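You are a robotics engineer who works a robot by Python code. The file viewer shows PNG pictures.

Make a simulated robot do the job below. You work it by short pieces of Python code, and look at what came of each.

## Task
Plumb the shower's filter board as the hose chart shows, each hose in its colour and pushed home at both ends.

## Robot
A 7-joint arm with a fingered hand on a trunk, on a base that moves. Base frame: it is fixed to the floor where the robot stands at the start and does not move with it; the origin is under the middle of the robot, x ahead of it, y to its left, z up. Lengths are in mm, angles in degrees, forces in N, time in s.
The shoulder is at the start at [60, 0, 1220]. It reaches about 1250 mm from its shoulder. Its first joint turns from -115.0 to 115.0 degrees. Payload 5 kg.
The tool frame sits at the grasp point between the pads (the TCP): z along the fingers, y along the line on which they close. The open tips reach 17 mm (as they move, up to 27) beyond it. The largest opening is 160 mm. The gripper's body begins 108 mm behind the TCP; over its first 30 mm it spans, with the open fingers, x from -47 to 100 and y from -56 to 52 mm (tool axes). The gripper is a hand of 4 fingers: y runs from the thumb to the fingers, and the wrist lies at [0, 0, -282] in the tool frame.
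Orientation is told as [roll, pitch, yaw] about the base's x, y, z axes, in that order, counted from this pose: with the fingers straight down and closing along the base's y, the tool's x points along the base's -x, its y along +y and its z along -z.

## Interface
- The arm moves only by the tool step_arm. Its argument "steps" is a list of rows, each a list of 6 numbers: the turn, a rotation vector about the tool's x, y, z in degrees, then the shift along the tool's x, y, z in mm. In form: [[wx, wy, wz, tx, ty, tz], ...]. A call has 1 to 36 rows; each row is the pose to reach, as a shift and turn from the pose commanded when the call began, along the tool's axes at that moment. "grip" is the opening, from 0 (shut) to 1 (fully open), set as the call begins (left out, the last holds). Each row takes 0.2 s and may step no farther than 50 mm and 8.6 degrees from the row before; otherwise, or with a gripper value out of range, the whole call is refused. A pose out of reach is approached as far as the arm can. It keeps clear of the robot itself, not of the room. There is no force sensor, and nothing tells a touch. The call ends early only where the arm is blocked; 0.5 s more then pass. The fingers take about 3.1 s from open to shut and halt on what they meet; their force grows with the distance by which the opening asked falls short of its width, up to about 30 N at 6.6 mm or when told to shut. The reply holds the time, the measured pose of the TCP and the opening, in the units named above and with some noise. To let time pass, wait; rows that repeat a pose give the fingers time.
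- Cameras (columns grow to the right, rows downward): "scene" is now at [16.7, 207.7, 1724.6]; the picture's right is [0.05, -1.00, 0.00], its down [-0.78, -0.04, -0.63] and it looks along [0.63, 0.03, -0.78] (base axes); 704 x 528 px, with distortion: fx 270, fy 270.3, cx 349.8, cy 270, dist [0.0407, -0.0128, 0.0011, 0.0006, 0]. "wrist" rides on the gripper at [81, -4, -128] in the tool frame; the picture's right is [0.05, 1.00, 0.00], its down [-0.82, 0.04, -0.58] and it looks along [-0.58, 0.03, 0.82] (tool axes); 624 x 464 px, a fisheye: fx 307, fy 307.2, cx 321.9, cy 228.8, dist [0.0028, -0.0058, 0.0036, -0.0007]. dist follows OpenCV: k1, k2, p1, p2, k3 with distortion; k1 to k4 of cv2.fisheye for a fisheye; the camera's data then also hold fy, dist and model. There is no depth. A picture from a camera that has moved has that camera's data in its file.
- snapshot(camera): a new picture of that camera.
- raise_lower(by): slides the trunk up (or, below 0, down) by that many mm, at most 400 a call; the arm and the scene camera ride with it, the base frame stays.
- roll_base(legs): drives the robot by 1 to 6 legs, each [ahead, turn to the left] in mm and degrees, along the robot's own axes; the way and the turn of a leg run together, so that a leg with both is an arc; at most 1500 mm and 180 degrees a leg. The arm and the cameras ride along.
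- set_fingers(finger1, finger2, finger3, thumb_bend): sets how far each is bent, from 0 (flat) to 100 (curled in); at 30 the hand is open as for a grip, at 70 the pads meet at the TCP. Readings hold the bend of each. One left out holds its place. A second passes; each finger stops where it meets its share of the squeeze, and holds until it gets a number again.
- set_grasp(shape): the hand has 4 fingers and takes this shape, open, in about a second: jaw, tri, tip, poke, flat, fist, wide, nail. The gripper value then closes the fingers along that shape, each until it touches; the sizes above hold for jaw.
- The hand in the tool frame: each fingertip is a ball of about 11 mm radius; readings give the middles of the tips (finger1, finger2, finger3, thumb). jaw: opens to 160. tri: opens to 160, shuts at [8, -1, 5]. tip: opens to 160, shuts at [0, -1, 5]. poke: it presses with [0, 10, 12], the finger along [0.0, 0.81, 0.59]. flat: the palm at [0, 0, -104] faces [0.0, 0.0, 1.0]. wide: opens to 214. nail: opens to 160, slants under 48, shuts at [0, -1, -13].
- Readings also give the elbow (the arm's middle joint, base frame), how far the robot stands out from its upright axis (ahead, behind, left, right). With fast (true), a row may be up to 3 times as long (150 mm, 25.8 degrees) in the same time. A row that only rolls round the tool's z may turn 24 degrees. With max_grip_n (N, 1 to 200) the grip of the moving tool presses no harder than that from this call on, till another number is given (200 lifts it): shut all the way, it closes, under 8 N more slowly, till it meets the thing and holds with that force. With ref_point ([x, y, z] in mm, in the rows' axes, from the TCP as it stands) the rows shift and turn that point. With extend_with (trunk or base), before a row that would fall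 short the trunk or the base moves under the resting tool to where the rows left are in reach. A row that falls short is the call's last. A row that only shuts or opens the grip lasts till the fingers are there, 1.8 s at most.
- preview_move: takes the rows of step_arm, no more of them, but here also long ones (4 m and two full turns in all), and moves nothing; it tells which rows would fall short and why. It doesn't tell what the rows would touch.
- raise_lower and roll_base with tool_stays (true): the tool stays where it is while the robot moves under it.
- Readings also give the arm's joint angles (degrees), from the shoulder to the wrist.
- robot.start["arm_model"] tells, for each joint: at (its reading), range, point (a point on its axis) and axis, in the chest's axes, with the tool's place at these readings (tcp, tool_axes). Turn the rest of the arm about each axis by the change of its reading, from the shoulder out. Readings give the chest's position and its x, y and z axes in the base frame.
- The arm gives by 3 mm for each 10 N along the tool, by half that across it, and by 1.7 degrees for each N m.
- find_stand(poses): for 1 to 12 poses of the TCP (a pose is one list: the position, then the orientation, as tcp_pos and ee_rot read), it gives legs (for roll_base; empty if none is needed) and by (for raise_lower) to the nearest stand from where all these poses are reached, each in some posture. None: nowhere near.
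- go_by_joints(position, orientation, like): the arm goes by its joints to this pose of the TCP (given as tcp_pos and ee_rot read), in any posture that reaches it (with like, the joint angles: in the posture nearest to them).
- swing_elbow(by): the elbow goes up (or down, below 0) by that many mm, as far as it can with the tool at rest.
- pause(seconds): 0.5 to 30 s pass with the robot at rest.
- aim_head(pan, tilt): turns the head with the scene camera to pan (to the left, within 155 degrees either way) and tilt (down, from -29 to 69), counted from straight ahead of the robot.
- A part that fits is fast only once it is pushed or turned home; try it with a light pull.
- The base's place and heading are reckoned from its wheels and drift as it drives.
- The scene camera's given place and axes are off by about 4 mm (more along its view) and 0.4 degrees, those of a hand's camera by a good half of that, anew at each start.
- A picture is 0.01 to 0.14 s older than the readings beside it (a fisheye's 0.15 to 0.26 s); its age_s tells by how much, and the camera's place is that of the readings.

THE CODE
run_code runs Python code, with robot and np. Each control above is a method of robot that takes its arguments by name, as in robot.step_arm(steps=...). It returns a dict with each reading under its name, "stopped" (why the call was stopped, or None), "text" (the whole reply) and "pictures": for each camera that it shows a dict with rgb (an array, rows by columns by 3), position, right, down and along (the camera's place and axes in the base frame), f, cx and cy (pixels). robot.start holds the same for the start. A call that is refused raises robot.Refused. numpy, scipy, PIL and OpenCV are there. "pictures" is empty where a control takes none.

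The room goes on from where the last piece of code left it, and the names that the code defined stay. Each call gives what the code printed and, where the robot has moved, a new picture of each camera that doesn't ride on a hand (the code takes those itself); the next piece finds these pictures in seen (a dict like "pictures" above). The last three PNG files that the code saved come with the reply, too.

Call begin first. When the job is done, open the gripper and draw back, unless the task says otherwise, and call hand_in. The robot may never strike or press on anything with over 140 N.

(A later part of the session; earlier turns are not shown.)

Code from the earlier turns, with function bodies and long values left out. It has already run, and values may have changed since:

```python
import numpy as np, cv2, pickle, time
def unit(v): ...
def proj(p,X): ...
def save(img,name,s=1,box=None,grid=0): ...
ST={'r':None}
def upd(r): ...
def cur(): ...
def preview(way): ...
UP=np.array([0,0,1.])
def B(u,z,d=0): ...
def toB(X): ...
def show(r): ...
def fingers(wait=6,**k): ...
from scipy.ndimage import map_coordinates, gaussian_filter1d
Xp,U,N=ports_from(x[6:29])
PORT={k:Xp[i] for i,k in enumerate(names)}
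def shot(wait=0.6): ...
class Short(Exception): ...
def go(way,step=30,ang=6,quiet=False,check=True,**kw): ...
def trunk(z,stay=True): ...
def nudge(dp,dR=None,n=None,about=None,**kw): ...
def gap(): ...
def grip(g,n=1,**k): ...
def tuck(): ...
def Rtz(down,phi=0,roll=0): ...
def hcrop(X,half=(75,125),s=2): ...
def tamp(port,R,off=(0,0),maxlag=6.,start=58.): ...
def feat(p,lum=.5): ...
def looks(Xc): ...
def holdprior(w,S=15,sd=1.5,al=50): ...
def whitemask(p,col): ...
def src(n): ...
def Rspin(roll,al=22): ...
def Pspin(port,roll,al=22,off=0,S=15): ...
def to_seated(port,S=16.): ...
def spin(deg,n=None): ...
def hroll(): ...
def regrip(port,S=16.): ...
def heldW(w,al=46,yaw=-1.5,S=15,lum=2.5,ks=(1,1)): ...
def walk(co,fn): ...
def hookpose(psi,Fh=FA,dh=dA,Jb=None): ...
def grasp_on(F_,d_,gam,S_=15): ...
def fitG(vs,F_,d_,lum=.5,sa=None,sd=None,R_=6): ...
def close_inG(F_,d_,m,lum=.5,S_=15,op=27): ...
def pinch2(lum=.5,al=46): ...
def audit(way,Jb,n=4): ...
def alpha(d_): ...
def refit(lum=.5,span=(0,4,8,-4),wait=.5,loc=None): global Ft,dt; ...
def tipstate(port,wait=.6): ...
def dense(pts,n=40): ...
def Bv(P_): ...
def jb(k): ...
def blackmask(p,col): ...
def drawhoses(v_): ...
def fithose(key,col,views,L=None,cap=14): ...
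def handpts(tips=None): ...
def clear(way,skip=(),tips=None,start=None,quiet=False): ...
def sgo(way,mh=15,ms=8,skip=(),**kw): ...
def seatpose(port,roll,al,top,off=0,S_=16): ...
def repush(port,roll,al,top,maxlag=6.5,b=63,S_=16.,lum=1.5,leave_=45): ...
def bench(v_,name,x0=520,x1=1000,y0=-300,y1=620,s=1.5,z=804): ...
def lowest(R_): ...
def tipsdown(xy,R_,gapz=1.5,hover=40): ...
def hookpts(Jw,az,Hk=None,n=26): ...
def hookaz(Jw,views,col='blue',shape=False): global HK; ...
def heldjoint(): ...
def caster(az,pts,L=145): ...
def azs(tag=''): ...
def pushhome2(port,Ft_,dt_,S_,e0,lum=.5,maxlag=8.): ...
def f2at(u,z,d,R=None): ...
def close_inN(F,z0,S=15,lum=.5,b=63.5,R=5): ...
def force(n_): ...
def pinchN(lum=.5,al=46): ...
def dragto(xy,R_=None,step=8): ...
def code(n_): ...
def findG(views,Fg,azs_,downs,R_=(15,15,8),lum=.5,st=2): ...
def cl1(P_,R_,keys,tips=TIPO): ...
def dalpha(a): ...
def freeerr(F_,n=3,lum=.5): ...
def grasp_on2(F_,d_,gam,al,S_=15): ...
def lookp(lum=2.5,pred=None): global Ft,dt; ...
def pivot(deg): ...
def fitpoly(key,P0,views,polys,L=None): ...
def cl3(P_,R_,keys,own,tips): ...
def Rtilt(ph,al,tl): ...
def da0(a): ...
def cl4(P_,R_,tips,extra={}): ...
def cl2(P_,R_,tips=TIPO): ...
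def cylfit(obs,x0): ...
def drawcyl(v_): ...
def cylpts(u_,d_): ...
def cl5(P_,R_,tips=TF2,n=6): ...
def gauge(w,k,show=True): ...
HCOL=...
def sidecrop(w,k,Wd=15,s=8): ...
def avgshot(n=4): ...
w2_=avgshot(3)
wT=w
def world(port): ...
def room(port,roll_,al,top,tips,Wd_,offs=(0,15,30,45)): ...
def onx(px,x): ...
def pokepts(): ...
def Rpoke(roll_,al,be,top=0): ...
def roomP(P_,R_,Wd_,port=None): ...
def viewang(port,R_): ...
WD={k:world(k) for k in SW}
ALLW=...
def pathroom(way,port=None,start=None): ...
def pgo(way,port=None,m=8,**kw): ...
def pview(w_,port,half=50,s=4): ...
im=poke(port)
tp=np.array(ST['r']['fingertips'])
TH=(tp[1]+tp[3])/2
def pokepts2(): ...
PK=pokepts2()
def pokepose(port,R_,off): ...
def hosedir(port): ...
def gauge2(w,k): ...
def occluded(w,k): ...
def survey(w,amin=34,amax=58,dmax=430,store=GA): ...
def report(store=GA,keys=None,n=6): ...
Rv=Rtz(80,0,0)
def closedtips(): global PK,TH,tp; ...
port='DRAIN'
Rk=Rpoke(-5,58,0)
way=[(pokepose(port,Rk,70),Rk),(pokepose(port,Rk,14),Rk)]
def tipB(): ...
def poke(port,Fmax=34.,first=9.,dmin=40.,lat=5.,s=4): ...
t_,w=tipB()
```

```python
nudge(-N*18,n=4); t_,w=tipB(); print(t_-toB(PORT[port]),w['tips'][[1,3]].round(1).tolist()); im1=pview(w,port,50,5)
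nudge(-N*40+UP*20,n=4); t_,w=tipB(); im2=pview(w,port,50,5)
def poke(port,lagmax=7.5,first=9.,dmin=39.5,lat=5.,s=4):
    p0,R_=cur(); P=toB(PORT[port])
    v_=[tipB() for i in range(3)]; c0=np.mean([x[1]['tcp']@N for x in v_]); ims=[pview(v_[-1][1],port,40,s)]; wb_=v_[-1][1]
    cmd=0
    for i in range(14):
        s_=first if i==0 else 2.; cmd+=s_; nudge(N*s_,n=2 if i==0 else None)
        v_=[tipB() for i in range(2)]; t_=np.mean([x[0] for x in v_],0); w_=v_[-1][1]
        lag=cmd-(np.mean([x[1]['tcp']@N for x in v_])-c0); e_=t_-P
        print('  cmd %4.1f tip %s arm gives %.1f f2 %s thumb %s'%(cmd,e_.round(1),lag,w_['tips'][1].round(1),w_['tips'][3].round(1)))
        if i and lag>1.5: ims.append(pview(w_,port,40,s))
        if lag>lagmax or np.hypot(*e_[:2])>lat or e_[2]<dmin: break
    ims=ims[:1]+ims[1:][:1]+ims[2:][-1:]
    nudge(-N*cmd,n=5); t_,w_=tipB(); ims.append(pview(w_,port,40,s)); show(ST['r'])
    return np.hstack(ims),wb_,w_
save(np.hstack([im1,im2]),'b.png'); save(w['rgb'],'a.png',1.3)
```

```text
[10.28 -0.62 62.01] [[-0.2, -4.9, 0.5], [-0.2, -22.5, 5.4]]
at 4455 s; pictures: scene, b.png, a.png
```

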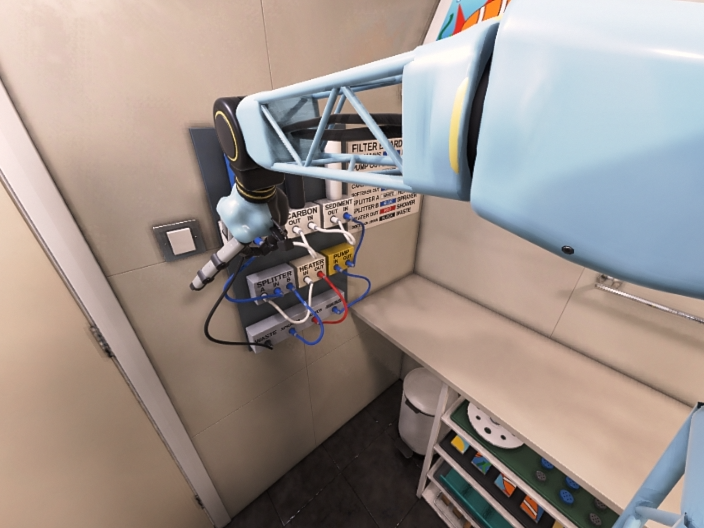

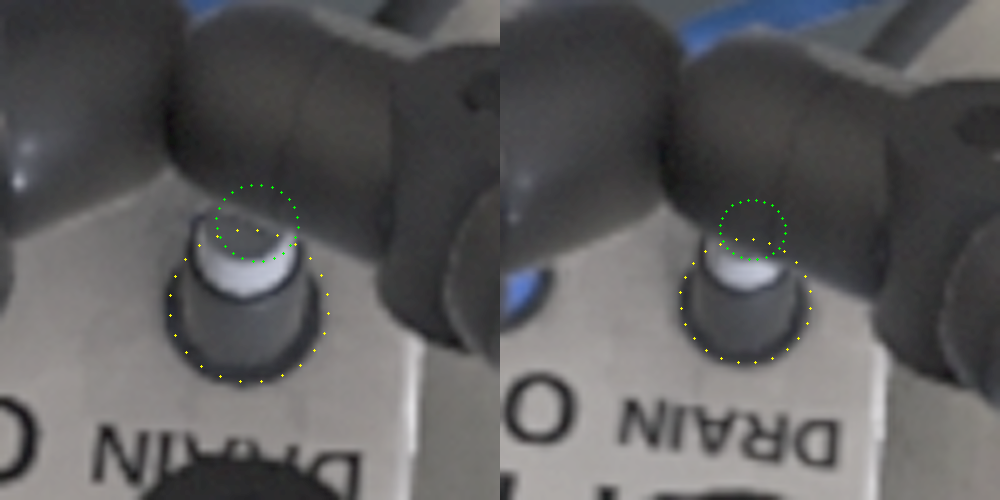

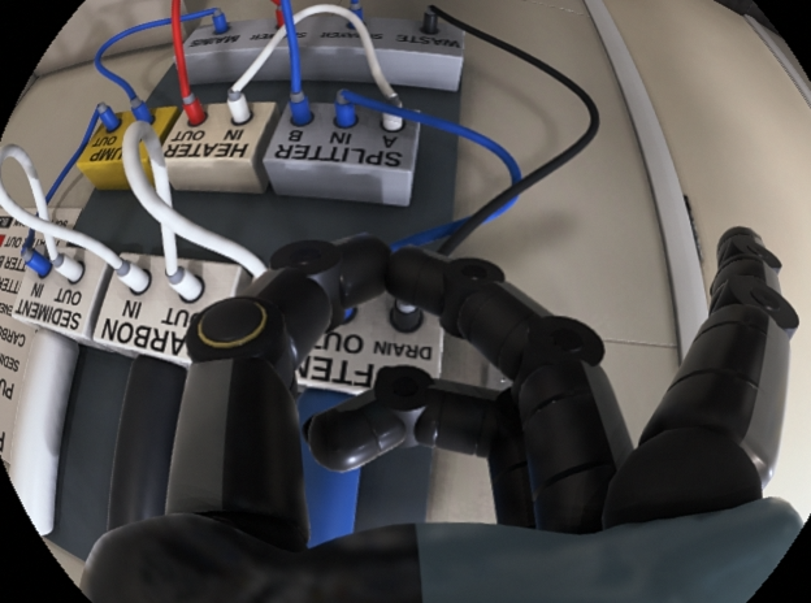

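```python
fitpoly('w1',[[209,1220,32],[210,1222,60],[221,1227,95],[236,1223,130],[249,1202,142],[257,1184,115],[267,1195,75],[279,1220,32]],[wT,w2_,w],
 [[(251.5,188),(245,163),(227,127),(206,85),(191,46),(183,28),(178,54),(174,100),(168,146),(163,188)],
  [(428,225),(432,192),(431,146),(421,104),(400,85),(378,104),(366,142),(356,188),(346,225)],
  [(208,216),(202,208),(173,188),(135,171),(108,142),(101,115),(110,99),(122,115),(127,158),(135,206)]])
def reworld():
    global WD,ALLW
    WD={k:world(k) for k in HCOL}; a=WD['SED_OUT']; ALLW=(np.vstack([a[0],[toB(PORT['SED_OUT'])+[0,0,t_] for t_ in (8,16,24)]]),np.r_[a[1],[8]*3],a[2]+['plug SED_OUT']*3)
reworld(); save(np.hstack([drawhoses(wT),drawhoses(w)]),'a.png',1.2)
nudge(-N*30+UP*15,n=3); closedtips()
def pokepose(port,R_,off): return PORT[port]-N*(41+off)-R_@TH
port='SOFT_OUT'
for roll_ in (-50,-42,-35,-28,-20):
    for al in (42,50,58):
        R_=Rpoke(roll_,al,0); print(roll_,al,[roomP(pokepose(port,R_,o),R_,WD[port],port) for o in (-1,15,40,70)])
```

```text
[[209.0, 1220.0, 32.0], [212.0, 1218.0, 57.0], [224.0, 1225.0, 92.0], [237.0, 1224.0, 131.0], [248.0, 1207.0, 140.0], [262.0, 1186.0, 118.0], [268.0, 1196.0, 78.0], [279.0, 1220.0, 32.0]] len 259 res 1.02
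fingers 125.9 [0.0, 72.0, 99.0, 71.0] [[29.8, 126.2, -17.1], [0.8, 5.7, 5.4], [-29.8, -25.9, -50.4], [0.4, -9.9, 2.3]]
[[ -0.3   4.1   3.9]
 [  0.  -12.3   4. ]] 16.403048497154423
-50 42 [(4, 'tip', 'blue2'), (17, 'tip', 'blue2'), (30, 'tip', 'w1'), (39, 'thumb', 'w1')]
-50 50 [(4, 'tip', 'blue2'), (17, 'tip', 'blue2'), (30, 'tip', 'w1'), (40, 'tip', 'w1')]
-50 58 [(3, 'tip', 'blue2'), (16, 'tip', 'blue2'), (30, 'tip', 'w1'), (40, 'tip', 'w1')]
-42 42 [(5, 'tip', 'blue2'), (18, 'tip', 'blue2'), (29, 'thumb', 'w1'), (35, 'thumb', 'w1')]
-42 50 [(5, 'tip', 'blue2'), (17, 'tip', 'blue2'), (29, 'tip', 'w1'), (36, 'thumb', 'w1')]
-42 58 [(5, 'tip', 'blue2'), (17, 'tip', 'blue2'), (29, 'tip', 'w1'), (36, 'thumb', 'w1')]
-35 42 [(6, 'tip', 'blue2'), (18, 'tip', 'blue2'), (25, 'thumb', 'w1'), (31, 'thumb', 'w1')]
-35 50 [(6, 'tip', 'blue2'), (18, 'tip', 'blue2'), (26, 'thumb', 'w1'), (32, 'thumb', 'w1')]
-35 58 [(4, 'f2', 'black'), (18, 'tip', 'blue2'), (27, 'thumb', 'w1'), (33, 'thumb', 'w1')]
-28 42 [(7, 'tip', 'blue2'), (18, 'thumb', 'w1'), (22, 'thumb', 'w1'), (28, 'thumb', 'w1')]
-28 50 [(6, 'f2', 'black'), (18, 'tip', 'blue2'), (23, 'thumb', 'w1'), (29, 'thumb', 'w1')]
-28 58 [(4, 'f2', 'black'), (18, 'tip', 'blue2'), (24, 'thumb', 'w1'), (29, 'thumb', 'w1')]
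-20 42 [(7, 'f2', 'black'), (14, 'thumb', 'w1'), (18, 'thumb', 'w1'), (25, 'thumb', 'w1')]
-20 50 [(6, 'f2', 'black'), (15, 'thumb', 'w1'), (19, 'thumb', 'w1'), (25, 'thumb', 'w1')]
-20 58 [(4, 'f2', 'black'), (16, 'thumb', 'w1'), (19, 'thumb', 'w1'), (25, 'thumb', 'w1')]
at 4473 s; pictures: scene, a.png
```

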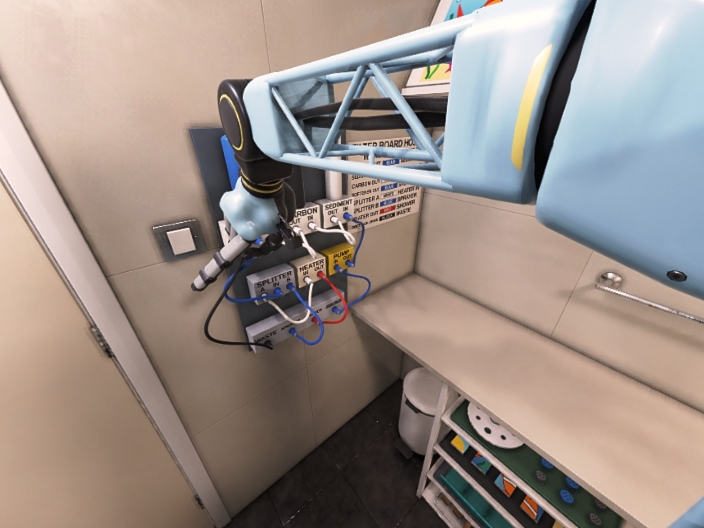

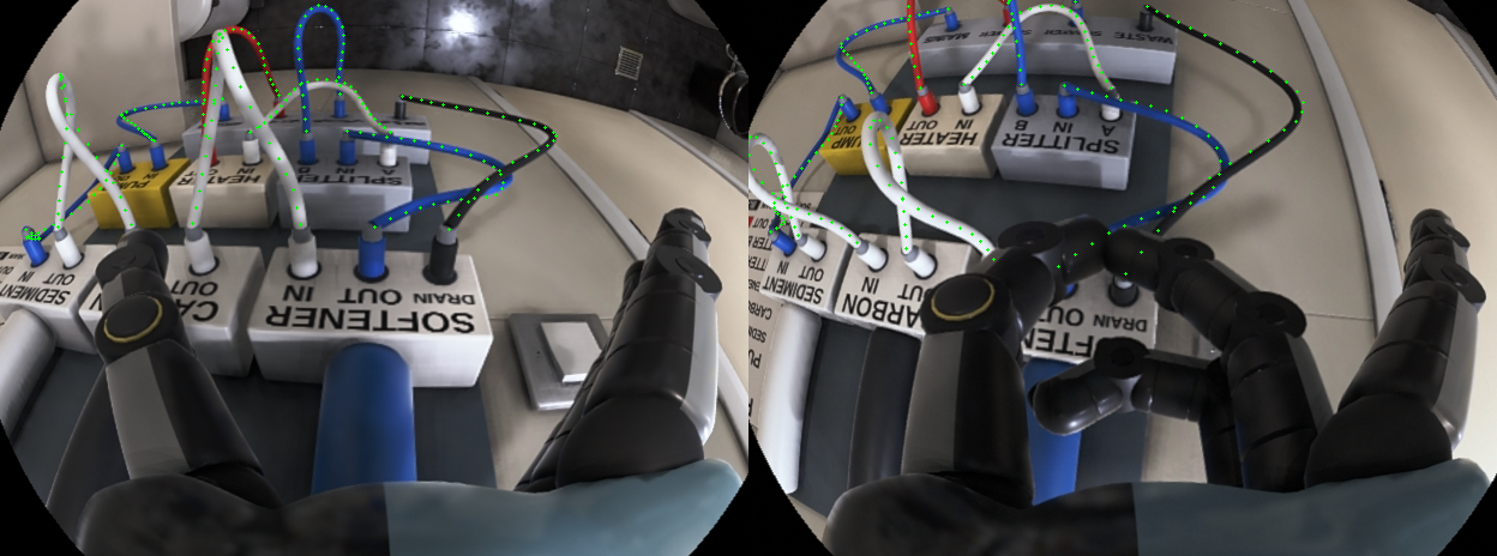

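```python
Rk=Rpoke(-22,54,0)
way=[(pokepose(port,Rk,60),Rk),(pokepose(port,Rk,16),Rk)]
print(preview(way+[(pokepose(port,Rk,-15),Rk)])[:50]); pgo(way,port)
v_=[tipB()[0] for i in range(3)]; e_=np.mean(v_,0)-toB(PORT[port]); print(e_)
if np.hypot(*e_[:2])>.8: nudge(-e_[0]*U-e_[1]*UP)
im,wb,wa=poke(port,lagmax=8.,first=10.); save(im,'a.png',1.4); save(wa['rgb'],'b.png',1.2)
```

```text
every row is in reach
fingertips at the last pose,
  room [(24, 'thumb', 'w1'), (16, 'thumb', 'w1')]
[ 1.55 -2.42 56.66]
  cmd 10.0 tip [ 0.2  1.6 47. ] arm gives -0.5 f2 [-0.3  4.1  3.9] thumb [  0.  -12.3   4. ]
  cmd 12.0 tip [-1.1  1.  45.4] arm gives -0.1 f2 [-0.3  4.1  3.9] thumb [ -0.1 -12.5   4. ]
  cmd 14.0 tip [-1.4  2.  44.8] arm gives 1.2 f2 [-0.3  4.1  3.9] thumb [  0.3 -11.9   3.8]
  cmd 16.0 tip [-1.2  1.9 44.2] arm gives 2.6 f2 [-0.3  4.1  3.9] thumb [  0.3 -11.9   3.8]
  cmd 18.0 tip [-0.4  0.5 43. ] arm gives 3.3 f2 [-0.3  4.1  3.9] thumb [  0.3 -11.9   3.8]
  cmd 20.0 tip [-0.6  2.5 41.8] arm gives 4.1 f2 [-0.3  4.1  3.9] thumb [  0.3 -11.9   3.8]
  cmd 22.0 tip [-0.8  2.7 41.4] arm gives 5.7 f2 [-0.3  4.1  3.9] thumb [  0.3 -11.9   3.8]
  cmd 24.0 tip [ 0.   2.2 40.6] arm gives 7.0 f2 [-0.3  4.1  3.9] thumb [  0.3 -11.9   3.8]
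  cmd 26.0 tip [ 0.2  2.4 40.3] arm gives 8.6 f2 [-0.3  4.1  3.9] thumb [  0.3 -11.9   3.8]
fingers 128.2 [0.0, 73.0, 100.0, 37.0] [[29.8, 126.2, -17.1], [-0.3, 4.1, 3.9], [-30.1, -24.9, -53.1], [0.3, -11.9, 3.8]]
at 4495 s; pictures: scene, a.png, b.png
```

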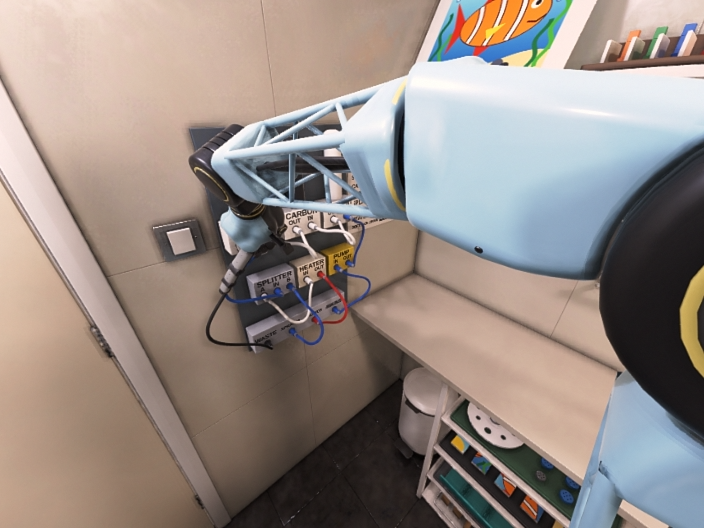

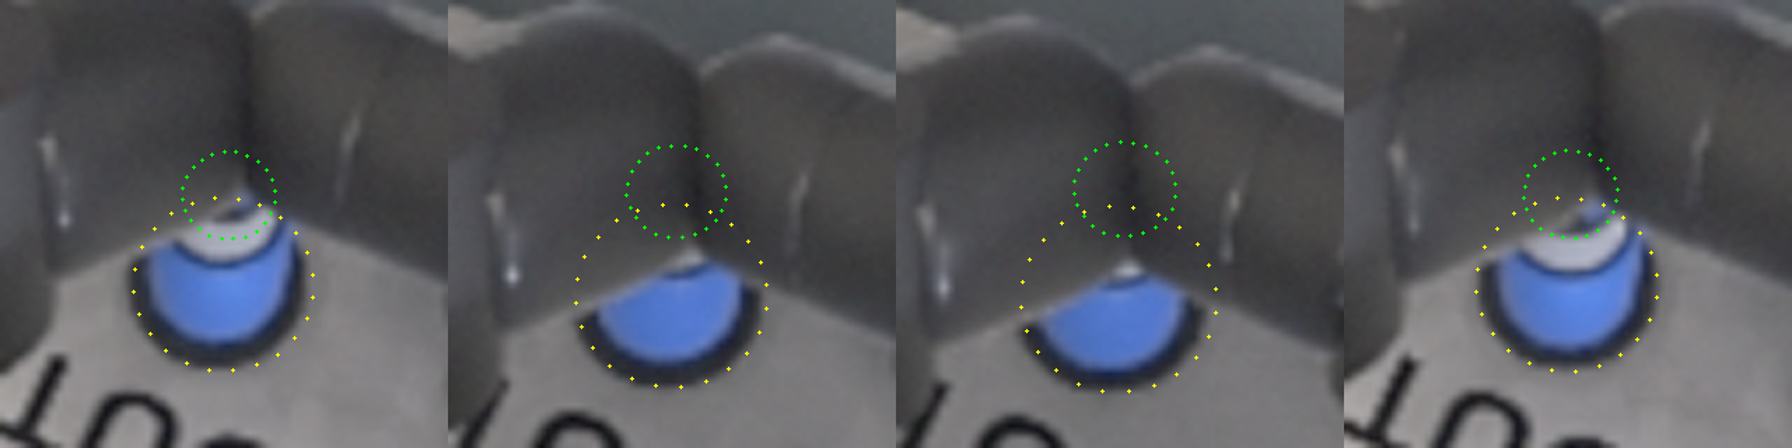

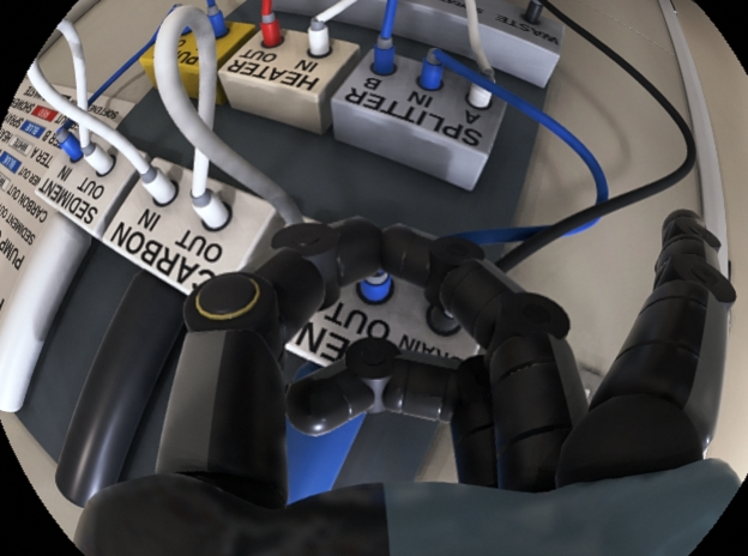

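```python
p_,R_=cur(); pgo([(p_-N*45+UP*10,R_),(B(150,1305,130),Rtz(65,0,0))],port)
def openhand():
    upd(robot.set_grasp(shape='tip')); grip(1.,3,max_grip_n=200); fingers(finger1=0,finger3=0,finger2=5,thumb_bend=5); fingers(finger1=0,finger3=0,finger2=5,thumb_bend=5); show(ST['r'])
openhand()
Rv=Rtz(85,0,0); VT=[]
for u_ in (130,170,210,250,290,330,370,410,450):
    sgo([(B(u_,1278,66),Rv)],step=12,mh=25,ms=15); VT.append(avgshot(2))
w=VT[1]; save(np.hstack([sidecrop(w,k) for k in ('DRAIN','SOFT_OUT','SOFT_IN','CARB_OUT')]),'a.png',1.3); save(np.hstack([gauge(w,k) for k in ('DRAIN','SOFT_OUT','SOFT_IN','CARB_OUT')]),'b.png',1.3)
```

```text
room [(21, 'thumb', 'w1'), (35, 'thumb', 'w1')]
fingers 223.6 [0.0, 6.0, 0.0, 7.0] [[30.0, 124.6, -14.7], [0.2, 120.5, -11.6], [-30.1, 125.4, -14.8], [-0.4, -111.2, -7.3]]
DRAIN     gap 0.5  view 50 deg, 242 mm, ring shift 1.0
SOFT_OUT  gap -1.1  view 49 deg, 236 mm, ring shift 1.1
SOFT_IN   gap -0.6  view 49 deg, 239 mm, ring shift 0.9
CARB_OUT  gap -0.7  view 53 deg, 258 mm, ring shift 1.3
at 4528 s; pictures: scene, a.png, b.png
```

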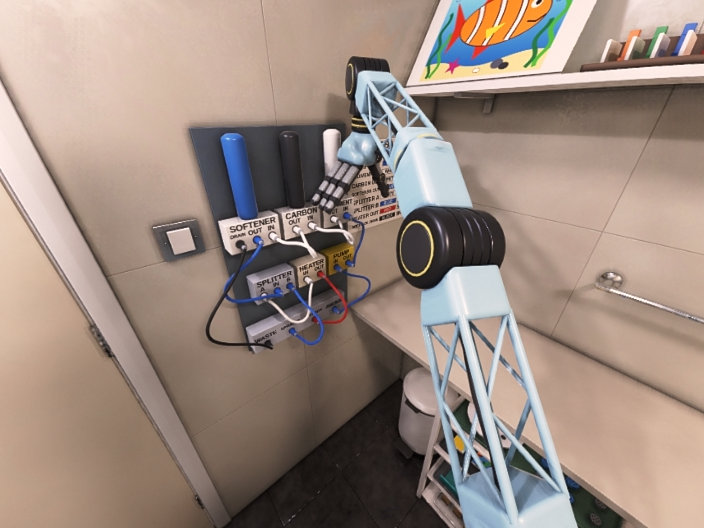

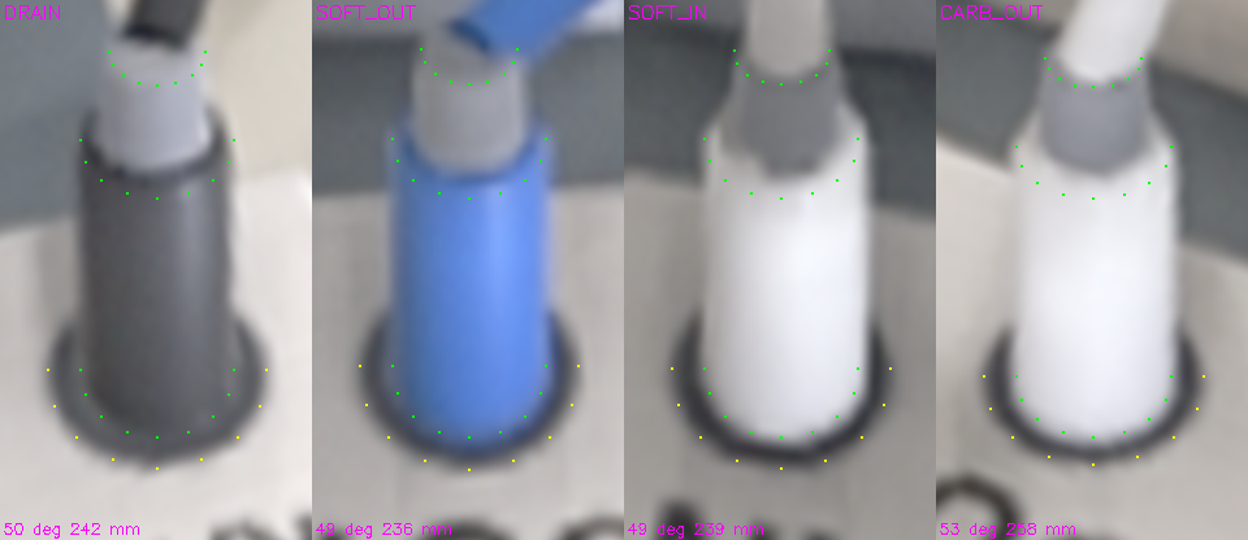

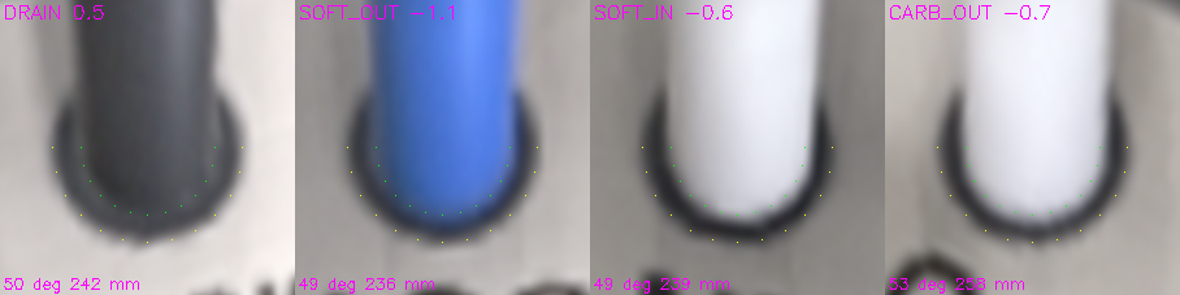

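```python
def occl2(w,k):
    P=PORT[k]; c=w['position']; a=unit((c-P)-N*((c-P)@N)); q=proj(w,P)
    if not(25<q[0]<600 and 20<q[1]<390) or np.hypot(q[0]-322,q[1]-229)>270: return True
    nm,Pt,rr=handpts(w['tips']); keep=[i for i in range(len(nm)) if nm[i] not in('cam','palm')]
    X=np.vstack([Bv(ALLW[0]),(w['tcp']+Pt@w['R'].T)[keep]]); rad=np.r_[ALLW[1],rr[keep]+5]
    own=np.r_[(np.linalg.norm((ALLW[0]-toB(P))[:,:2],axis=1)<12)&(ALLW[0][:,2]<60),np.zeros(len(keep),bool)]
    for T_ in (P+a*10,P+a*6-N*24):
        d_=unit(T_-c); t=(X-c)@d_; D_=np.linalg.norm(X-c-t[:,None]*d_,axis=1)
        if ((D_<rad+5)&(t<np.linalg.norm(T_-c))&~own).any(): return True
    return False
def heights(w,k):
    P=PORT[k]; c=w['position']-P; ct=c-N*(c@N); tan=np.linalg.norm(ct)/(-c@N); a=unit(ct); b=np.cross(a,N)
    Y=(w['rgb'].astype(np.float32)@np.array([.299,.587,.114]))
    def samp(X): q=proj(w,X); return map_coordinates(Y,[q[...,1],q[...,0]],order=3,mode='nearest')
    hs=np.arange(-7,7,.1); ths=np.radians(np.arange(-36,37,9)); D_=np.cos(ths)[:,None]*a+np.sin(ths)[:,None]*b
    def prof(r0,h0): return samp(P+D_[None]*r0-N*(h0+hs[:,None,None])).mean(1)
    def peak(g_,lo,hi):
        g_=np.where((hs>=lo)&(hs<=hi),g_,-1e9); i=g_.argmax(); return hs[i],g_[i]
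    pc=gaussian_filter1d(prof(5.8,23.2),4,order=1); hc,sc=peak(-pc if HCOL[k]=='w' else pc,-3.5,5)
    pr=gaussian_filter1d(prof(10.95,0),3,order=1); hr,sr=peak(-pr,-3.5,3)
    pf=gaussian_filter1d(prof(7.7,0),3,order=1); hf,sf=peak(pf,hr-1.2,hr+4)
    return hc,hr,hf,np.degrees(np.arctan(tan)),sc
def table(VS,keys=None):
    res={}
    for k in keys or HCOL:
        v=[(i,)+heights(w_,k) for i,w_ in enumerate(VS) if not occl2(w_,k)]; res[k]=v
        if v:
            A_=np.array(v); print('%-9s n=%d ang %2.0f  collar %4.1f ring %4.1f | collar-ring %4.1f (%.1f)  front-ring %4.1f (%.1f)'%(k,len(v),np.median(A_[:,4]),np.median(A_[:,1]),np.median(A_[:,2]),np.median(A_[:,1]-A_[:,2]),np.std(A_[:,1]-A_[:,2]),np.median(A_[:,3]-A_[:,2]),np.std(A_[:,3]-A_[:,2])))
    return res
ORD=['DRAIN','SOFT_OUT','SOFT_IN','CARB_OUT','CARB_IN','SED_OUT','SED_IN','SPL_A','SPL_IN','SPL_B','HEAT_IN','HEAT_OUT','PUMP_IN','PUMP_OUT','WASTE','SPRAYER','SHOWER','MAINS']
RT=table(VT,ORD)
```

```text
DRAIN     n=4 ang 51  collar  0.7 ring -0.9 | collar-ring  1.5 (0.1)  front-ring  2.2 (1.4)
SOFT_OUT  n=5 ang 50  collar  1.1 ring -0.6 | collar-ring  1.5 (0.2)  front-ring -0.1 (0.2)
SOFT_IN   n=6 ang 50  collar  0.5 ring -0.4 | collar-ring  0.7 (0.5)  front-ring  0.0 (0.1)
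CARB_OUT  n=7 ang 50  collar  0.2 ring -0.3 | collar-ring  0.5 (0.4)  front-ring -0.1 (0.1)
CARB_IN   n=7 ang 50  collar  0.3 ring -0.4 | collar-ring  0.3 (0.3)  front-ring -0.1 (0.2)
SED_OUT   n=5 ang 49  collar -0.2 ring -0.5 | collar-ring  0.4 (0.3)  front-ring -0.1 (0.1)
SED_IN    n=4 ang 51  collar  1.3 ring -0.3 | collar-ring  1.6 (0.1)  front-ring  0.2 (0.3)
SPL_IN    n=6 ang 66  collar  1.4 ring -0.2 | collar-ring  1.6 (0.1)  front-ring  1.1 (0.4)
SPL_B     n=6 ang 67  collar  0.6 ring -0.3 | collar-ring  1.1 (0.5)  front-ring  1.5 (0.4)
HEAT_IN   n=5 ang 67  collar  2.4 ring -0.1 | collar-ring  2.3 (0.2)  front-ring  1.5 (0.2)
HEAT_OUT  n=5 ang 66  collar  2.0 ring  0.1 | collar-ring  2.4 (0.3)  front-ring  1.6 (0.2)
PUMP_IN   n=7 ang 67  collar  3.7 ring  0.1 | collar-ring  3.4 (0.3)  front-ring  2.1 (0.4)
PUMP_OUT  n=6 ang 68  collar  3.2 ring  0.1 | collar-ring  3.1 (0.1)  front-ring  2.0 (0.2)
WASTE     n=3 ang 73  collar  0.8 ring -0.5 | collar-ring  0.5 (0.7)  front-ring  2.5 (0.1)
SPRAYER   n=4 ang 73  collar  0.9 ring -0.6 | collar-ring  1.2 (0.5)  front-ring  2.1 (0.1)
SHOWER    n=4 ang 73  collar  2.1 ring -0.3 | collar-ring  2.3 (1.1)  front-ring  3.1 (0.6)
MAINS     n=4 ang 73  collar  1.9 ring  0.0 | collar-ring  1.7 (2.1)  front-ring  3.2 (0.6)
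at 4528 s; pictures: none, as the robot has not moved
```

```python
def approach(port,R_,mode):
    p1=pokepose(port,R_,16)
    return [p1-R_[:,2]*s_ for s_ in (120,60)]+[p1] if mode==0 else [p1-N*s_ for s_ in (130,60)]+[p1]
def scoreP(port,R_):
    c0=min(roomP(pokepose(port,R_,o),R_,WD[port],port) for o in (-1,8,16)); best=None
    for mode in (0,1):
        dv=-R_[:,2] if mode==0 else -N; p1=pokepose(port,R_,16)
        c1=min(roomP(p1+dv*s_,R_,WD[port],port) for s_ in (20,40,65,90,120))
        if best is None or c1[0]>best[1][0]: best=(mode,c1)
    return c0,best
SOPT={}
for port in ('PUMP_OUT','PUMP_IN','HEAT_IN','MAINS','SPL_A'):
    hd=hosedir(port)[0]; print(port,hd); SOPT[port]=[]
    for top in (0,1):
        out=[]
        for roll_ in range(-100,101,10):
            for al in (25,35,45,55):
                c0,(mode,c1)=scoreP(port,Rpoke(roll_,al,0,top)); out.append((min(c0[0],c1[0]-3,10)+al/10,top,roll_,al,abs((roll_-hd+90)%180-90),c0,mode,c1))
        out.sort(key=lambda o:-o[0]); SOPT[port]+=out
        for o in out[:4]: print('   ',o[1:])
```

```text
PUMP_OUT 80
    (0, 10, 55, 70, (16, 'tip', 'blueM'), 1, (38, 'f3', 'w2'))
    (0, 20, 55, 60, (16, 'thumb', 'blueS'), 1, (40, 'tip', 'blueM'))
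    (0, 30, 55, 50, (16, 'thumb', 'blueS'), 1, (41, 'tip', 'blueM'))
    (0, 40, 55, 40, (16, 'thumb', 'blueS'), 1, (39, 'f1', 'w2'))
    (1, 10, 55, 70, (14, 'cam', 'plug SED_IN'), 1, (39, 'tip', 'blueM'))
    (1, 20, 55, 60, (16, 'tip', 'blueM'), 0, (43, 'tip', 'blueM'))
    (1, 30, 55, 50, (18, 'tip', 'blueM'), 0, (45, 'tip', 'blueM'))
    (1, 40, 55, 40, (19, 'tip', 'blueM'), 0, (45, 'tip', 'blueS'))
PUMP_IN 134
    (0, -20, 35, 26, (11, 'f2', 'red'), 1, (21, 'f2', 'red'))
    (0, -10, 35, 36, (10, 'palm', 'w2'), 0, (21, 'f1', 'blue3'))
    (0, 0, 35, 46, (11, 'tip', 'blueM'), 0, (26, 'palm', 'w2'))
    (0, 10, 35, 56, (10, 'tip', 'blueM'), 1, (34, 'f2', 'red'))
    (1, 10, 35, 56, (11, 'tip', 'blueM'), 0, (33, 'cam', 'w2'))
    (1, 20, 45, 66, (9, 'tip', 'blueM'), 1, (36, 'tip', 'blueM'))
    (1, 100, 45, 34, (9, 'f1', 'blueM'), 1, (25, 'f1', 'blueM'))
    (1, 100, 55, 34, (8, 'tip', 'blueM'), 1, (21, 'f1', 'blueM'))
HEAT_IN -146
    (0, -10, 35, 44, (10, 'tip', 'white'), 1, (26, 'f2', 'blue3'))
    (0, 0, 35, 34, (10, 'thumb', 'red'), 0, (28, 'f3', 'w1'))
    (0, -10, 25, 44, (10, 'tip', 'white'), 0, (30, 'f2', 'blue3'))
    (0, 0, 25, 34, (10, 'thumb', 'red'), 0, (26, 'thumb', 'red'))
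    (1, 0, 25, 34, (10, 'f3', 'red'), 0, (27, 'cam', 'w1'))
    (1, 0, 35, 34, (7, 'cam', 'w1'), 0, (17, 'cam', 'w1'))
    (1, 10, 25, 24, (7, 'f3', 'red'), 0, (24, 'f2', 'red'))
    (1, -30, 35, 64, (5, 'thumb', 'blue3'), 1, (12, 'cam', 'w1'))
MAINS 71
    (0, -100, 35, 9, (10, 'f3', 'red'), 1, (20, 'f3', 'red'))
    (0, -100, 25, 9, (15, 'tip', 'blueM'), 1, (26, 'f3', 'red'))
    (0, -90, 25, 19, (14, 'tip', 'blueM'), 1, (22, 'f3', 'red'))
    (0, -80, 25, 29, (12, 'tip', 'blueM'), 1, (21, 'f3', 'red'))
    (1, 70, 45, 1, (10, 'cam', 'blueM'), 1, (13, 'f1', 'bench'))
    (1, 80, 45, 9, (12, 'thumb', 'blueM'), 1, (19, 'f1', 'bench'))
    (1, 80, 55, 9, (9, 'cam', 'blueM'), 1, (15, 'f1', 'bench'))
    (1, 90, 45, 19, (10, 'thumb', 'blueM'), 1, (21, 'f1', 'bench'))
SPL_A 146
    (0, -80, 35, 46, (9, 'thumb', 'blue2'), 0, (32, 'tip', 'blue2'))
    (0, -70, 35, 36, (9, 'thumb', 'blue2'), 0, (33, 'tip', 'blue2'))
    (0, -60, 35, 26, (9, 'thumb', 'blue2'), 0, (33, 'tip', 'blue2'))
    (0, -60, 45, 26, (8, 'thumb', 'blue2'), 1, (33, 'tip', 'white'))
    (1, -50, 55, 16, (11, 'f2', 'blue2'), 1, (30, 'f1', 'w1'))
    (1, -40, 55, 6, (10, 'f2', 'blue2'), 1, (22, 'f1', 'w1'))
    (1, -60, 45, 26, (12, 'f2', 'blue2'), 1, (29, 'f1', 'w1'))
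    (1, -50, 45, 16, (12, 'f2', 'blue2'), 1, (30, 'f1', 'w1'))
at 4528 s; pictures: none, as the robot has not moved
```

```python
sgo([(B(470,1290,130),Rtz(75,0,0)),(B(520,1230,200),Rtz(62,10,0))],step=15,mh=22,ms=15)
closedtips()
def dopoke(port,roll_,al,top,mode,pre=(),lagmax=8.,m=6):
    R_=Rpoke(roll_,al,0,top); way=list(pre)+[(p_,R_) for p_ in approach(port,R_,mode)]
    pv=preview(way+[(pokepose(port,R_,-12),R_)])[:200]
    if not pv.startswith('every'): print(pv); raise Short('reach')
    pgo(way,port,m=m)
    for it in range(2):
        e_=np.mean([tipB()[0] for i in range(3)],0)-toB(PORT[port]); print('  start',e_)
        if np.hypot(*e_[:2])>1.2: nudge((-e_[0]*U-e_[1]*UP)*.6)
        else: break
    im,wb,wa=poke(port,lagmax=lagmax,first=float(e_[2]-47)); save(im,'a.png',1.3); save(wa['rgb'],'b.png',1.2); return R_
port='PUMP_OUT'; Rk=dopoke(port,45,55,0,1)
```

```text
fingers 126.8 [0.0, 72.0, 98.0, 71.0] [[30.4, 125.7, -16.7], [-0.2, 4.7, 4.9], [-30.3, -25.9, -49.5], [0.1, -11.3, 3.5]]
[[  0.2   2.3   3.2]
 [  0.4 -12.7   3.8]] 15.013327412669051
  room [(80, 'f1', 'w2'), (40, 'f1', 'w2'), (26, 'tip', 'blueM')]
  start [ 2.15  1.34 56.12]
  start [-0.12  1.5  56.64]
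  cmd  9.6 tip [-0.7 -1.  48.1] arm gives 0.9 f2 [0.2 2.3 3.2] thumb [  0.4 -12.7   3.8]
  cmd 11.6 tip [-1.  -0.8 46.3] arm gives 1.1 f2 [0.2 2.3 3.2] thumb [  0.4 -12.7   3.8]
  cmd 13.6 tip [-0.5 -1.2 44.7] arm gives 1.5 f2 [0.2 2.3 3.2] thumb [  0.4 -12.7   3.8]
  cmd 15.6 tip [-0.3 -0.3 43.8] arm gives 2.6 f2 [0.2 2.3 3.2] thumb [  0.4 -12.7   3.8]
  cmd 17.6 tip [-1.3 -1.1 42.8] arm gives 3.5 f2 [0.2 2.3 3.2] thumb [  0.4 -12.7   3.8]
  cmd 19.6 tip [ 0.  -0.5 41.1] arm gives 3.9 f2 [0.2 2.3 3.2] thumb [  0.4 -12.7   3.8]
  cmd 21.6 tip [ 0.2 -0.6 41.9] arm gives 6.6 f2 [0.2 2.3 3.2] thumb [  0.4 -12.7   3.8]
  cmd 23.6 tip [ 0.1  0.2 41. ] arm gives 7.7 f2 [0.2 2.3 3.2] thumb [  0.4 -12.7   3.8]
  cmd 25.6 tip [ 0.3  0.1 40.7] arm gives 9.5 f2 [0.2 2.3 3.2] thumb [  0.4 -12.7   3.8]
fingers 129.6 [0.0, 73.0, 100.0, 37.0] [[30.4, 125.7, -16.7], [0.2, 2.3, 3.2], [-30.1, -25.2, -53.5], [0.4, -12.7, 3.8]]
at 4577 s; pictures: scene, a.png, b.png
```

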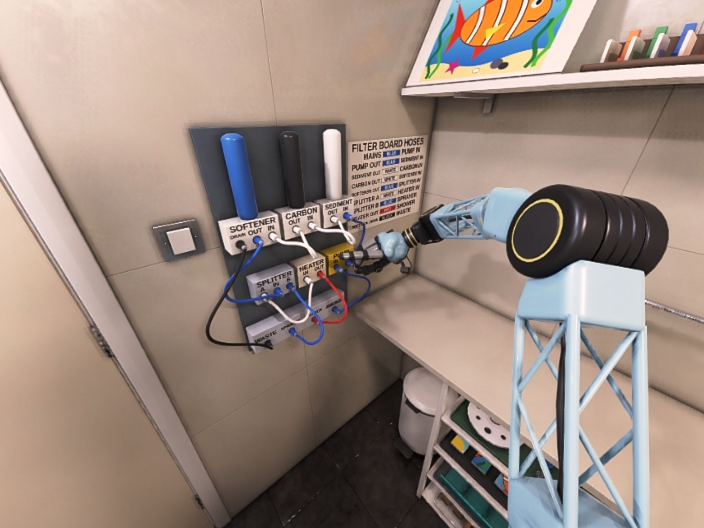

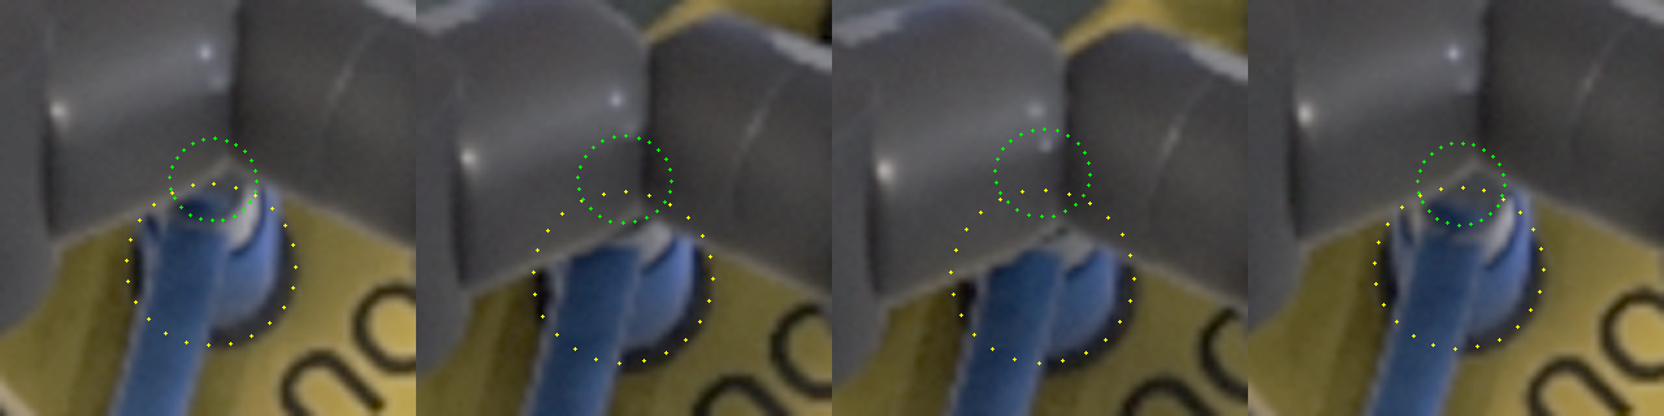

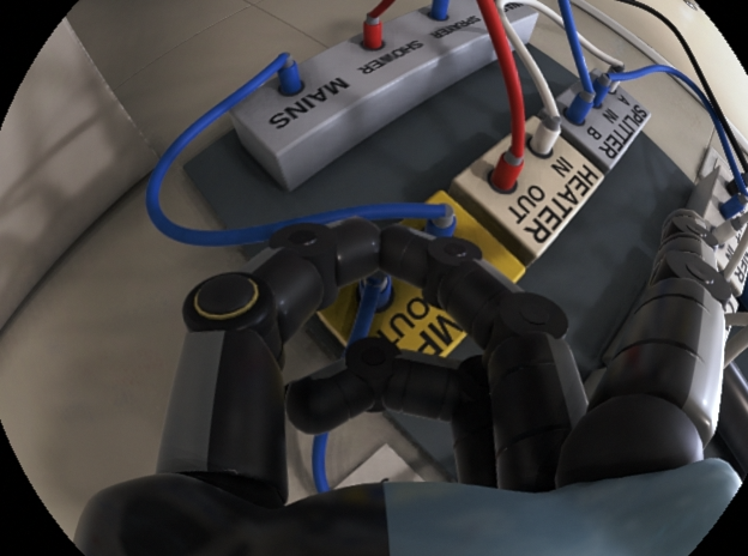

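```python
port='PUMP_IN'
for roll_ in (0,10,18,25,32):
    for al in (38,45,52): print(roll_,al,scoreP(port,Rpoke(roll_,al,0,0)))
```

```text
0 38 ((4, 'palm', 'w2'), (1, (27, 'f1', 'blue3')))
0 45 ((-14, 'palm', 'w2'), (1, (10, 'palm', 'w2')))
0 52 ((-28, 'palm', 'w2'), (1, (-6, 'palm', 'w2')))
10 38 ((10, 'tip', 'blueM'), (1, (31, 'f3', 'w2')))
10 45 ((0, 'palm', 'w2'), (1, (20, 'palm', 'w2')))
10 52 ((-9, 'palm', 'w2'), (1, (7, 'palm', 'w2')))
18 38 ((9, 'tip', 'blueM'), (1, (29, 'f3', 'w2')))
18 45 ((9, 'tip', 'blueM'), (1, (20, 'f3', 'w2')))
18 52 ((7, 'palm', 'w2'), (1, (13, 'f3', 'w2')))
25 38 ((8, 'tip', 'blueM'), (1, (33, 'f3', 'w2')))
25 45 ((8, 'thumb', 'blueM'), (1, (25, 'f3', 'w2')))
25 52 ((7, 'thumb', 'blueM'), (1, (20, 'f3', 'w2')))
32 38 ((6, 'thumb', 'blueM'), (0, (35, 'tip', 'blueM')))
32 45 ((6, 'thumb', 'blueM'), (1, (35, 'f3', 'w2')))
32 52 ((5, 'thumb', 'blueM'), (1, (31, 'f3', 'w2')))
at 4577 s; pictures: none, as the robot has not moved
```

```python
p_,R_=cur(); pgo([(p_-N*70,R_)],'PUMP_OUT')
Rk=dopoke(port,20,44,0,1,lagmax=8.5)
```

```text
room [(32, 'tip', 'blueM')]
  room [(58, 'f1', 'w2'), (42, 'f3', 'w2'), (19, 'f3', 'w2')]
  start [ 2.13 -0.24 56.84]
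  start [ 0.25 -0.84 57.24]
  cmd 10.2 tip [-0.7  0.4 47. ] arm gives 0.0 f2 [0.2 2.3 3.2] thumb [  0.4 -12.7   3.8]
  cmd 12.2 tip [-0.5  0.3 46.7] arm gives 1.7 f2 [0.2 2.3 3.2] thumb [  0.4 -12.7   3.8]
  cmd 14.2 tip [-0.9  0.7 45.9] arm gives 2.8 f2 [0.2 2.3 3.2] thumb [  0.4 -12.7   3.8]
  cmd 16.2 tip [-0.6  0.8 45.5] arm gives 4.4 f2 [0.2 2.3 3.2] thumb [  0.4 -12.7   3.8]
  cmd 18.2 tip [ 0.1  0.1 44.5] arm gives 5.5 f2 [0.2 2.3 3.2] thumb [  0.4 -12.7   3.8]
  cmd 20.2 tip [-0.2  1.4 43.6] arm gives 6.6 f2 [0.2 2.3 3.2] thumb [  0.4 -12.7   3.8]
  cmd 22.2 tip [ 0.4  0.7 43.3] arm gives 8.2 f2 [0.2 2.3 3.2] thumb [  0.4 -12.7   3.8]
  cmd 24.2 tip [ 0.6  0.5 43.1] arm gives 10.0 f2 [0.2 2.3 3.2] thumb [  0.4 -12.7   3.8]
fingers 129.2 [0.0, 73.0, 100.0, 37.0] [[30.2, 127.1, -16.6], [0.2, 2.3, 3.2], [-30.1, -25.2, -53.5], [0.4, -12.7, 3.8]]
at 4602 s; pictures: scene, a.png, b.png
```

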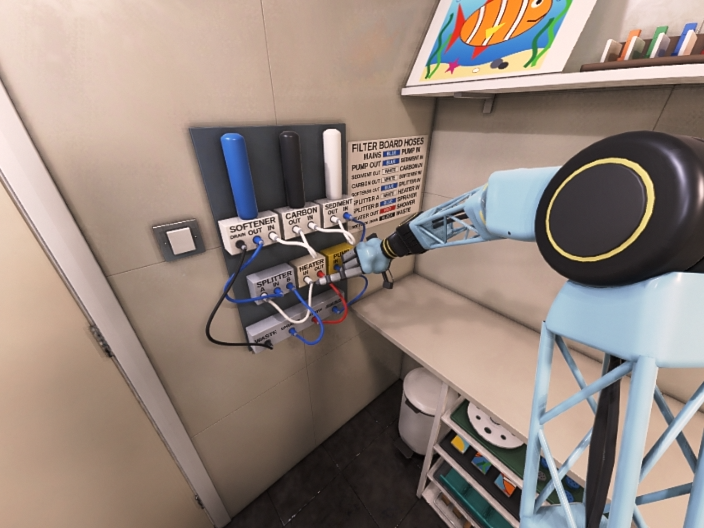

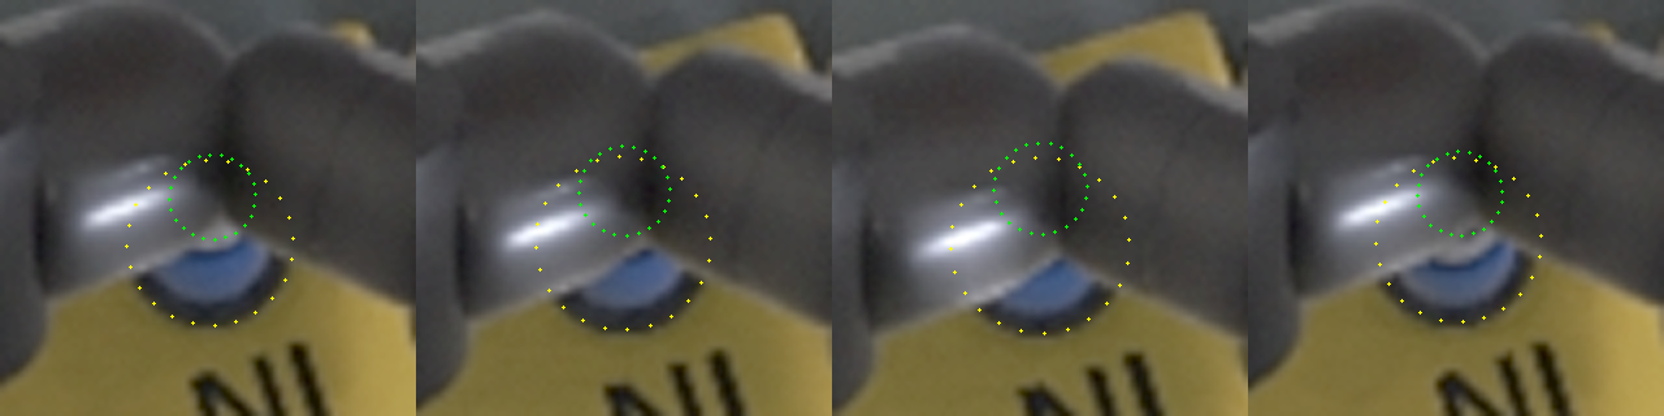

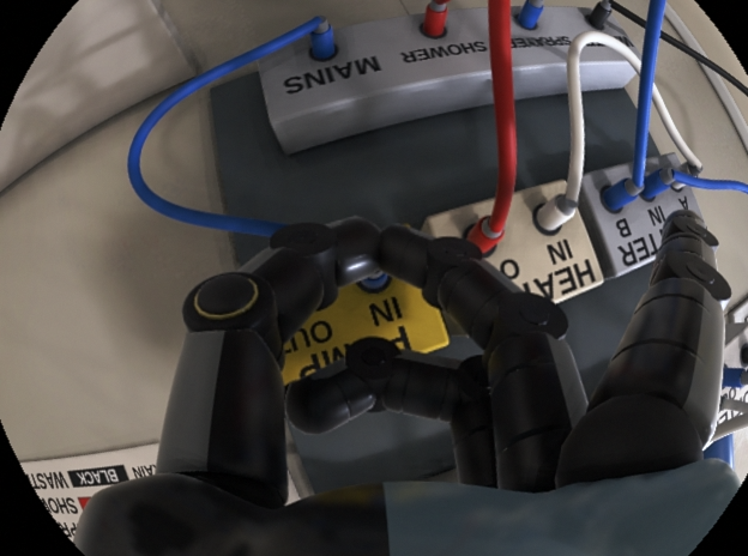

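```python
p_,R_=cur(); pgo([(p_-N*70,R_),(p_-N*140+UP*30,R_)],'PUMP_IN')
port='HEAT_IN'
for roll_ in (-10,-5,0,5):
    for al in (33,36,39): print(roll_,al,scoreP(port,Rpoke(roll_,al,0,0)))
R_=Rpoke(-4,35,0,0)
for mode in (0,1):
    way=[(B(330,1100,205),R_)]+[(p_,R_) for p_ in approach(port,R_,mode)]; print(mode,pathroom(way,port),preview(way+[(pokepose(port,R_,-12),R_)])[:200])
```

```text
room [(20, 'f3', 'w2'), (51, 'f3', 'w2')]
-10 33 ((11, 'tip', 'white'), (0, (30, 'palm', 'w1')))
-10 36 ((8, 'palm', 'w1'), (1, (25, 'f2', 'blue3')))
-10 39 ((-1, 'palm', 'w1'), (1, (24, 'palm', 'w1')))
-5 33 ((11, 'tip', 'white'), (0, (32, 'thumb', 'red')))
-5 36 ((9, 'palm', 'w1'), (1, (25, 'thumb', 'red')))
-5 39 ((1, 'palm', 'w1'), (1, (25, 'thumb', 'red')))
0 33 ((11, 'thumb', 'red'), (0, (29, 'thumb', 'red')))
0 36 ((11, 'thumb', 'red'), (0, (25, 'f3', 'w1')))
0 39 ((5, 'palm', 'w1'), (1, (23, 'thumb', 'red')))
5 33 ((9, 'thumb', 'red'), (0, (26, 'thumb', 'red')))
5 36 ((10, 'thumb', 'red'), (0, (22, 'f3', 'w1')))
5 39 ((9, 'palm', 'w1'), (1, (21, 'thumb', 'red')))
0 [(75, 'f3', 'w2'), (34, 'f3', 'w1'), (30, 'f3', 'w1'), (16, 'tip', 'white')] would fall short: row 1, 2, 3, 4, 5 (row 1: joint 7 at its end (1 is at the shoulder); short by 33.0 mm and 11.0 degrees; another posture of the arm reaches the last pose; with extend_with the robot l
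1 [(75, 'f3', 'w2'), (72, 'tip', 'blue3'), (40, 'thumb', 'red'), (16, 'tip', 'white')] would fall short: row 1, 2, 3, 4, 5 (row 1: joint 7 at its end (1 is at the shoulder); short by 33.0 mm and 11.0 degrees; another posture of the arm reaches the last pose; with extend_with the robot l
at 4606 s; pictures: scene
```

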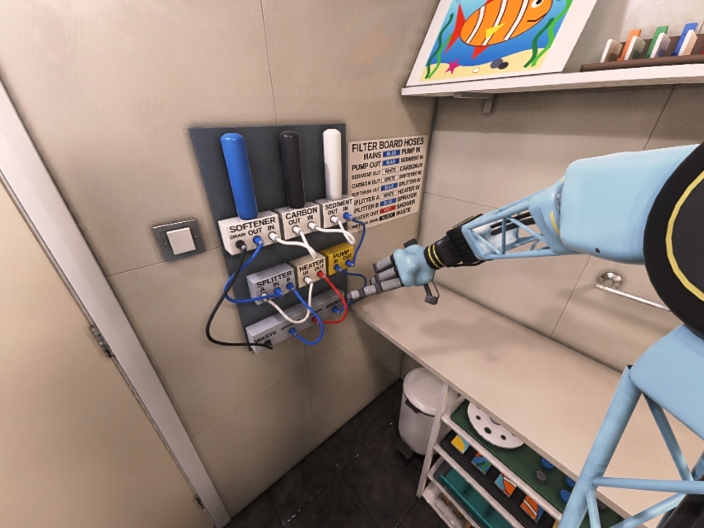

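```python
print(ST['r']['joint angles'],robot.start['arm_model']['range'])
p_,R0_=cur(); pgo([(B(440,1110,205),Rtz(55,10,0))]); print(ST['r']['joint angles'])
trunk(780); print(ST['r']['joint angles'],toB(cur()[0]))
for mode in (0,1):
    way=[(B(330,1100,205),R_)]+[(p_,R_) for p_ in approach(port,R_,mode)]; print(mode,pathroom(way,port),preview(way+[(pokepose(port,R_,-12),R_)])[:200])
```

```text
[26.4, 4.6, 21.7, 115.0, 57.4, 51.1, -160.8] [[-112.0, 112.0], [-18.0, 155.0], [-147.0, 147.0], [2.0, 147.0], [-164.0, 164.0], [-115.0, 115.0], [-172.0, 172.0]]
  room [(70, 'f3', 'w2')]
[23.0, 4.5, 21.8, 105.3, 32.6, 52.3, -158.3]
t 4611.0 pos [ 470.6  358.  1112.7] rot [  0.  -35.1  95.7] open 129.2 q [  21.8    3.3   20.6   84.3   27.2   71.6 -145.8] elbow [ 155.7 -121.5 1278.7] chestz 781.8 stop None
[21.8, 3.3, 20.6, 84.3, 27.2, 71.6, -145.8] [ 440.58 1112.7   205.96]
0 [(69, 'f3', 'w2'), (34, 'f3', 'w1'), (30, 'f3', 'w1'), (16, 'tip', 'white')] would fall short: row 1, 2, 3 (row 1: the arm would meet the robot's body; short by 30.0 mm and 6.0 degrees; another posture of the arm reaches the last pose; with extend_with the robot looks for a pl
1 [(69, 'f3', 'w2'), (72, 'tip', 'blue3'), (40, 'thumb', 'red'), (16, 'tip', 'white')] would fall short: row 1, 2, 3 (row 1: the arm would meet the robot's body; short by 30.0 mm and 6.0 degrees; another posture of the arm reaches the last pose; with extend_with the robot looks for a pl
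at 4611 s; pictures: scene
```

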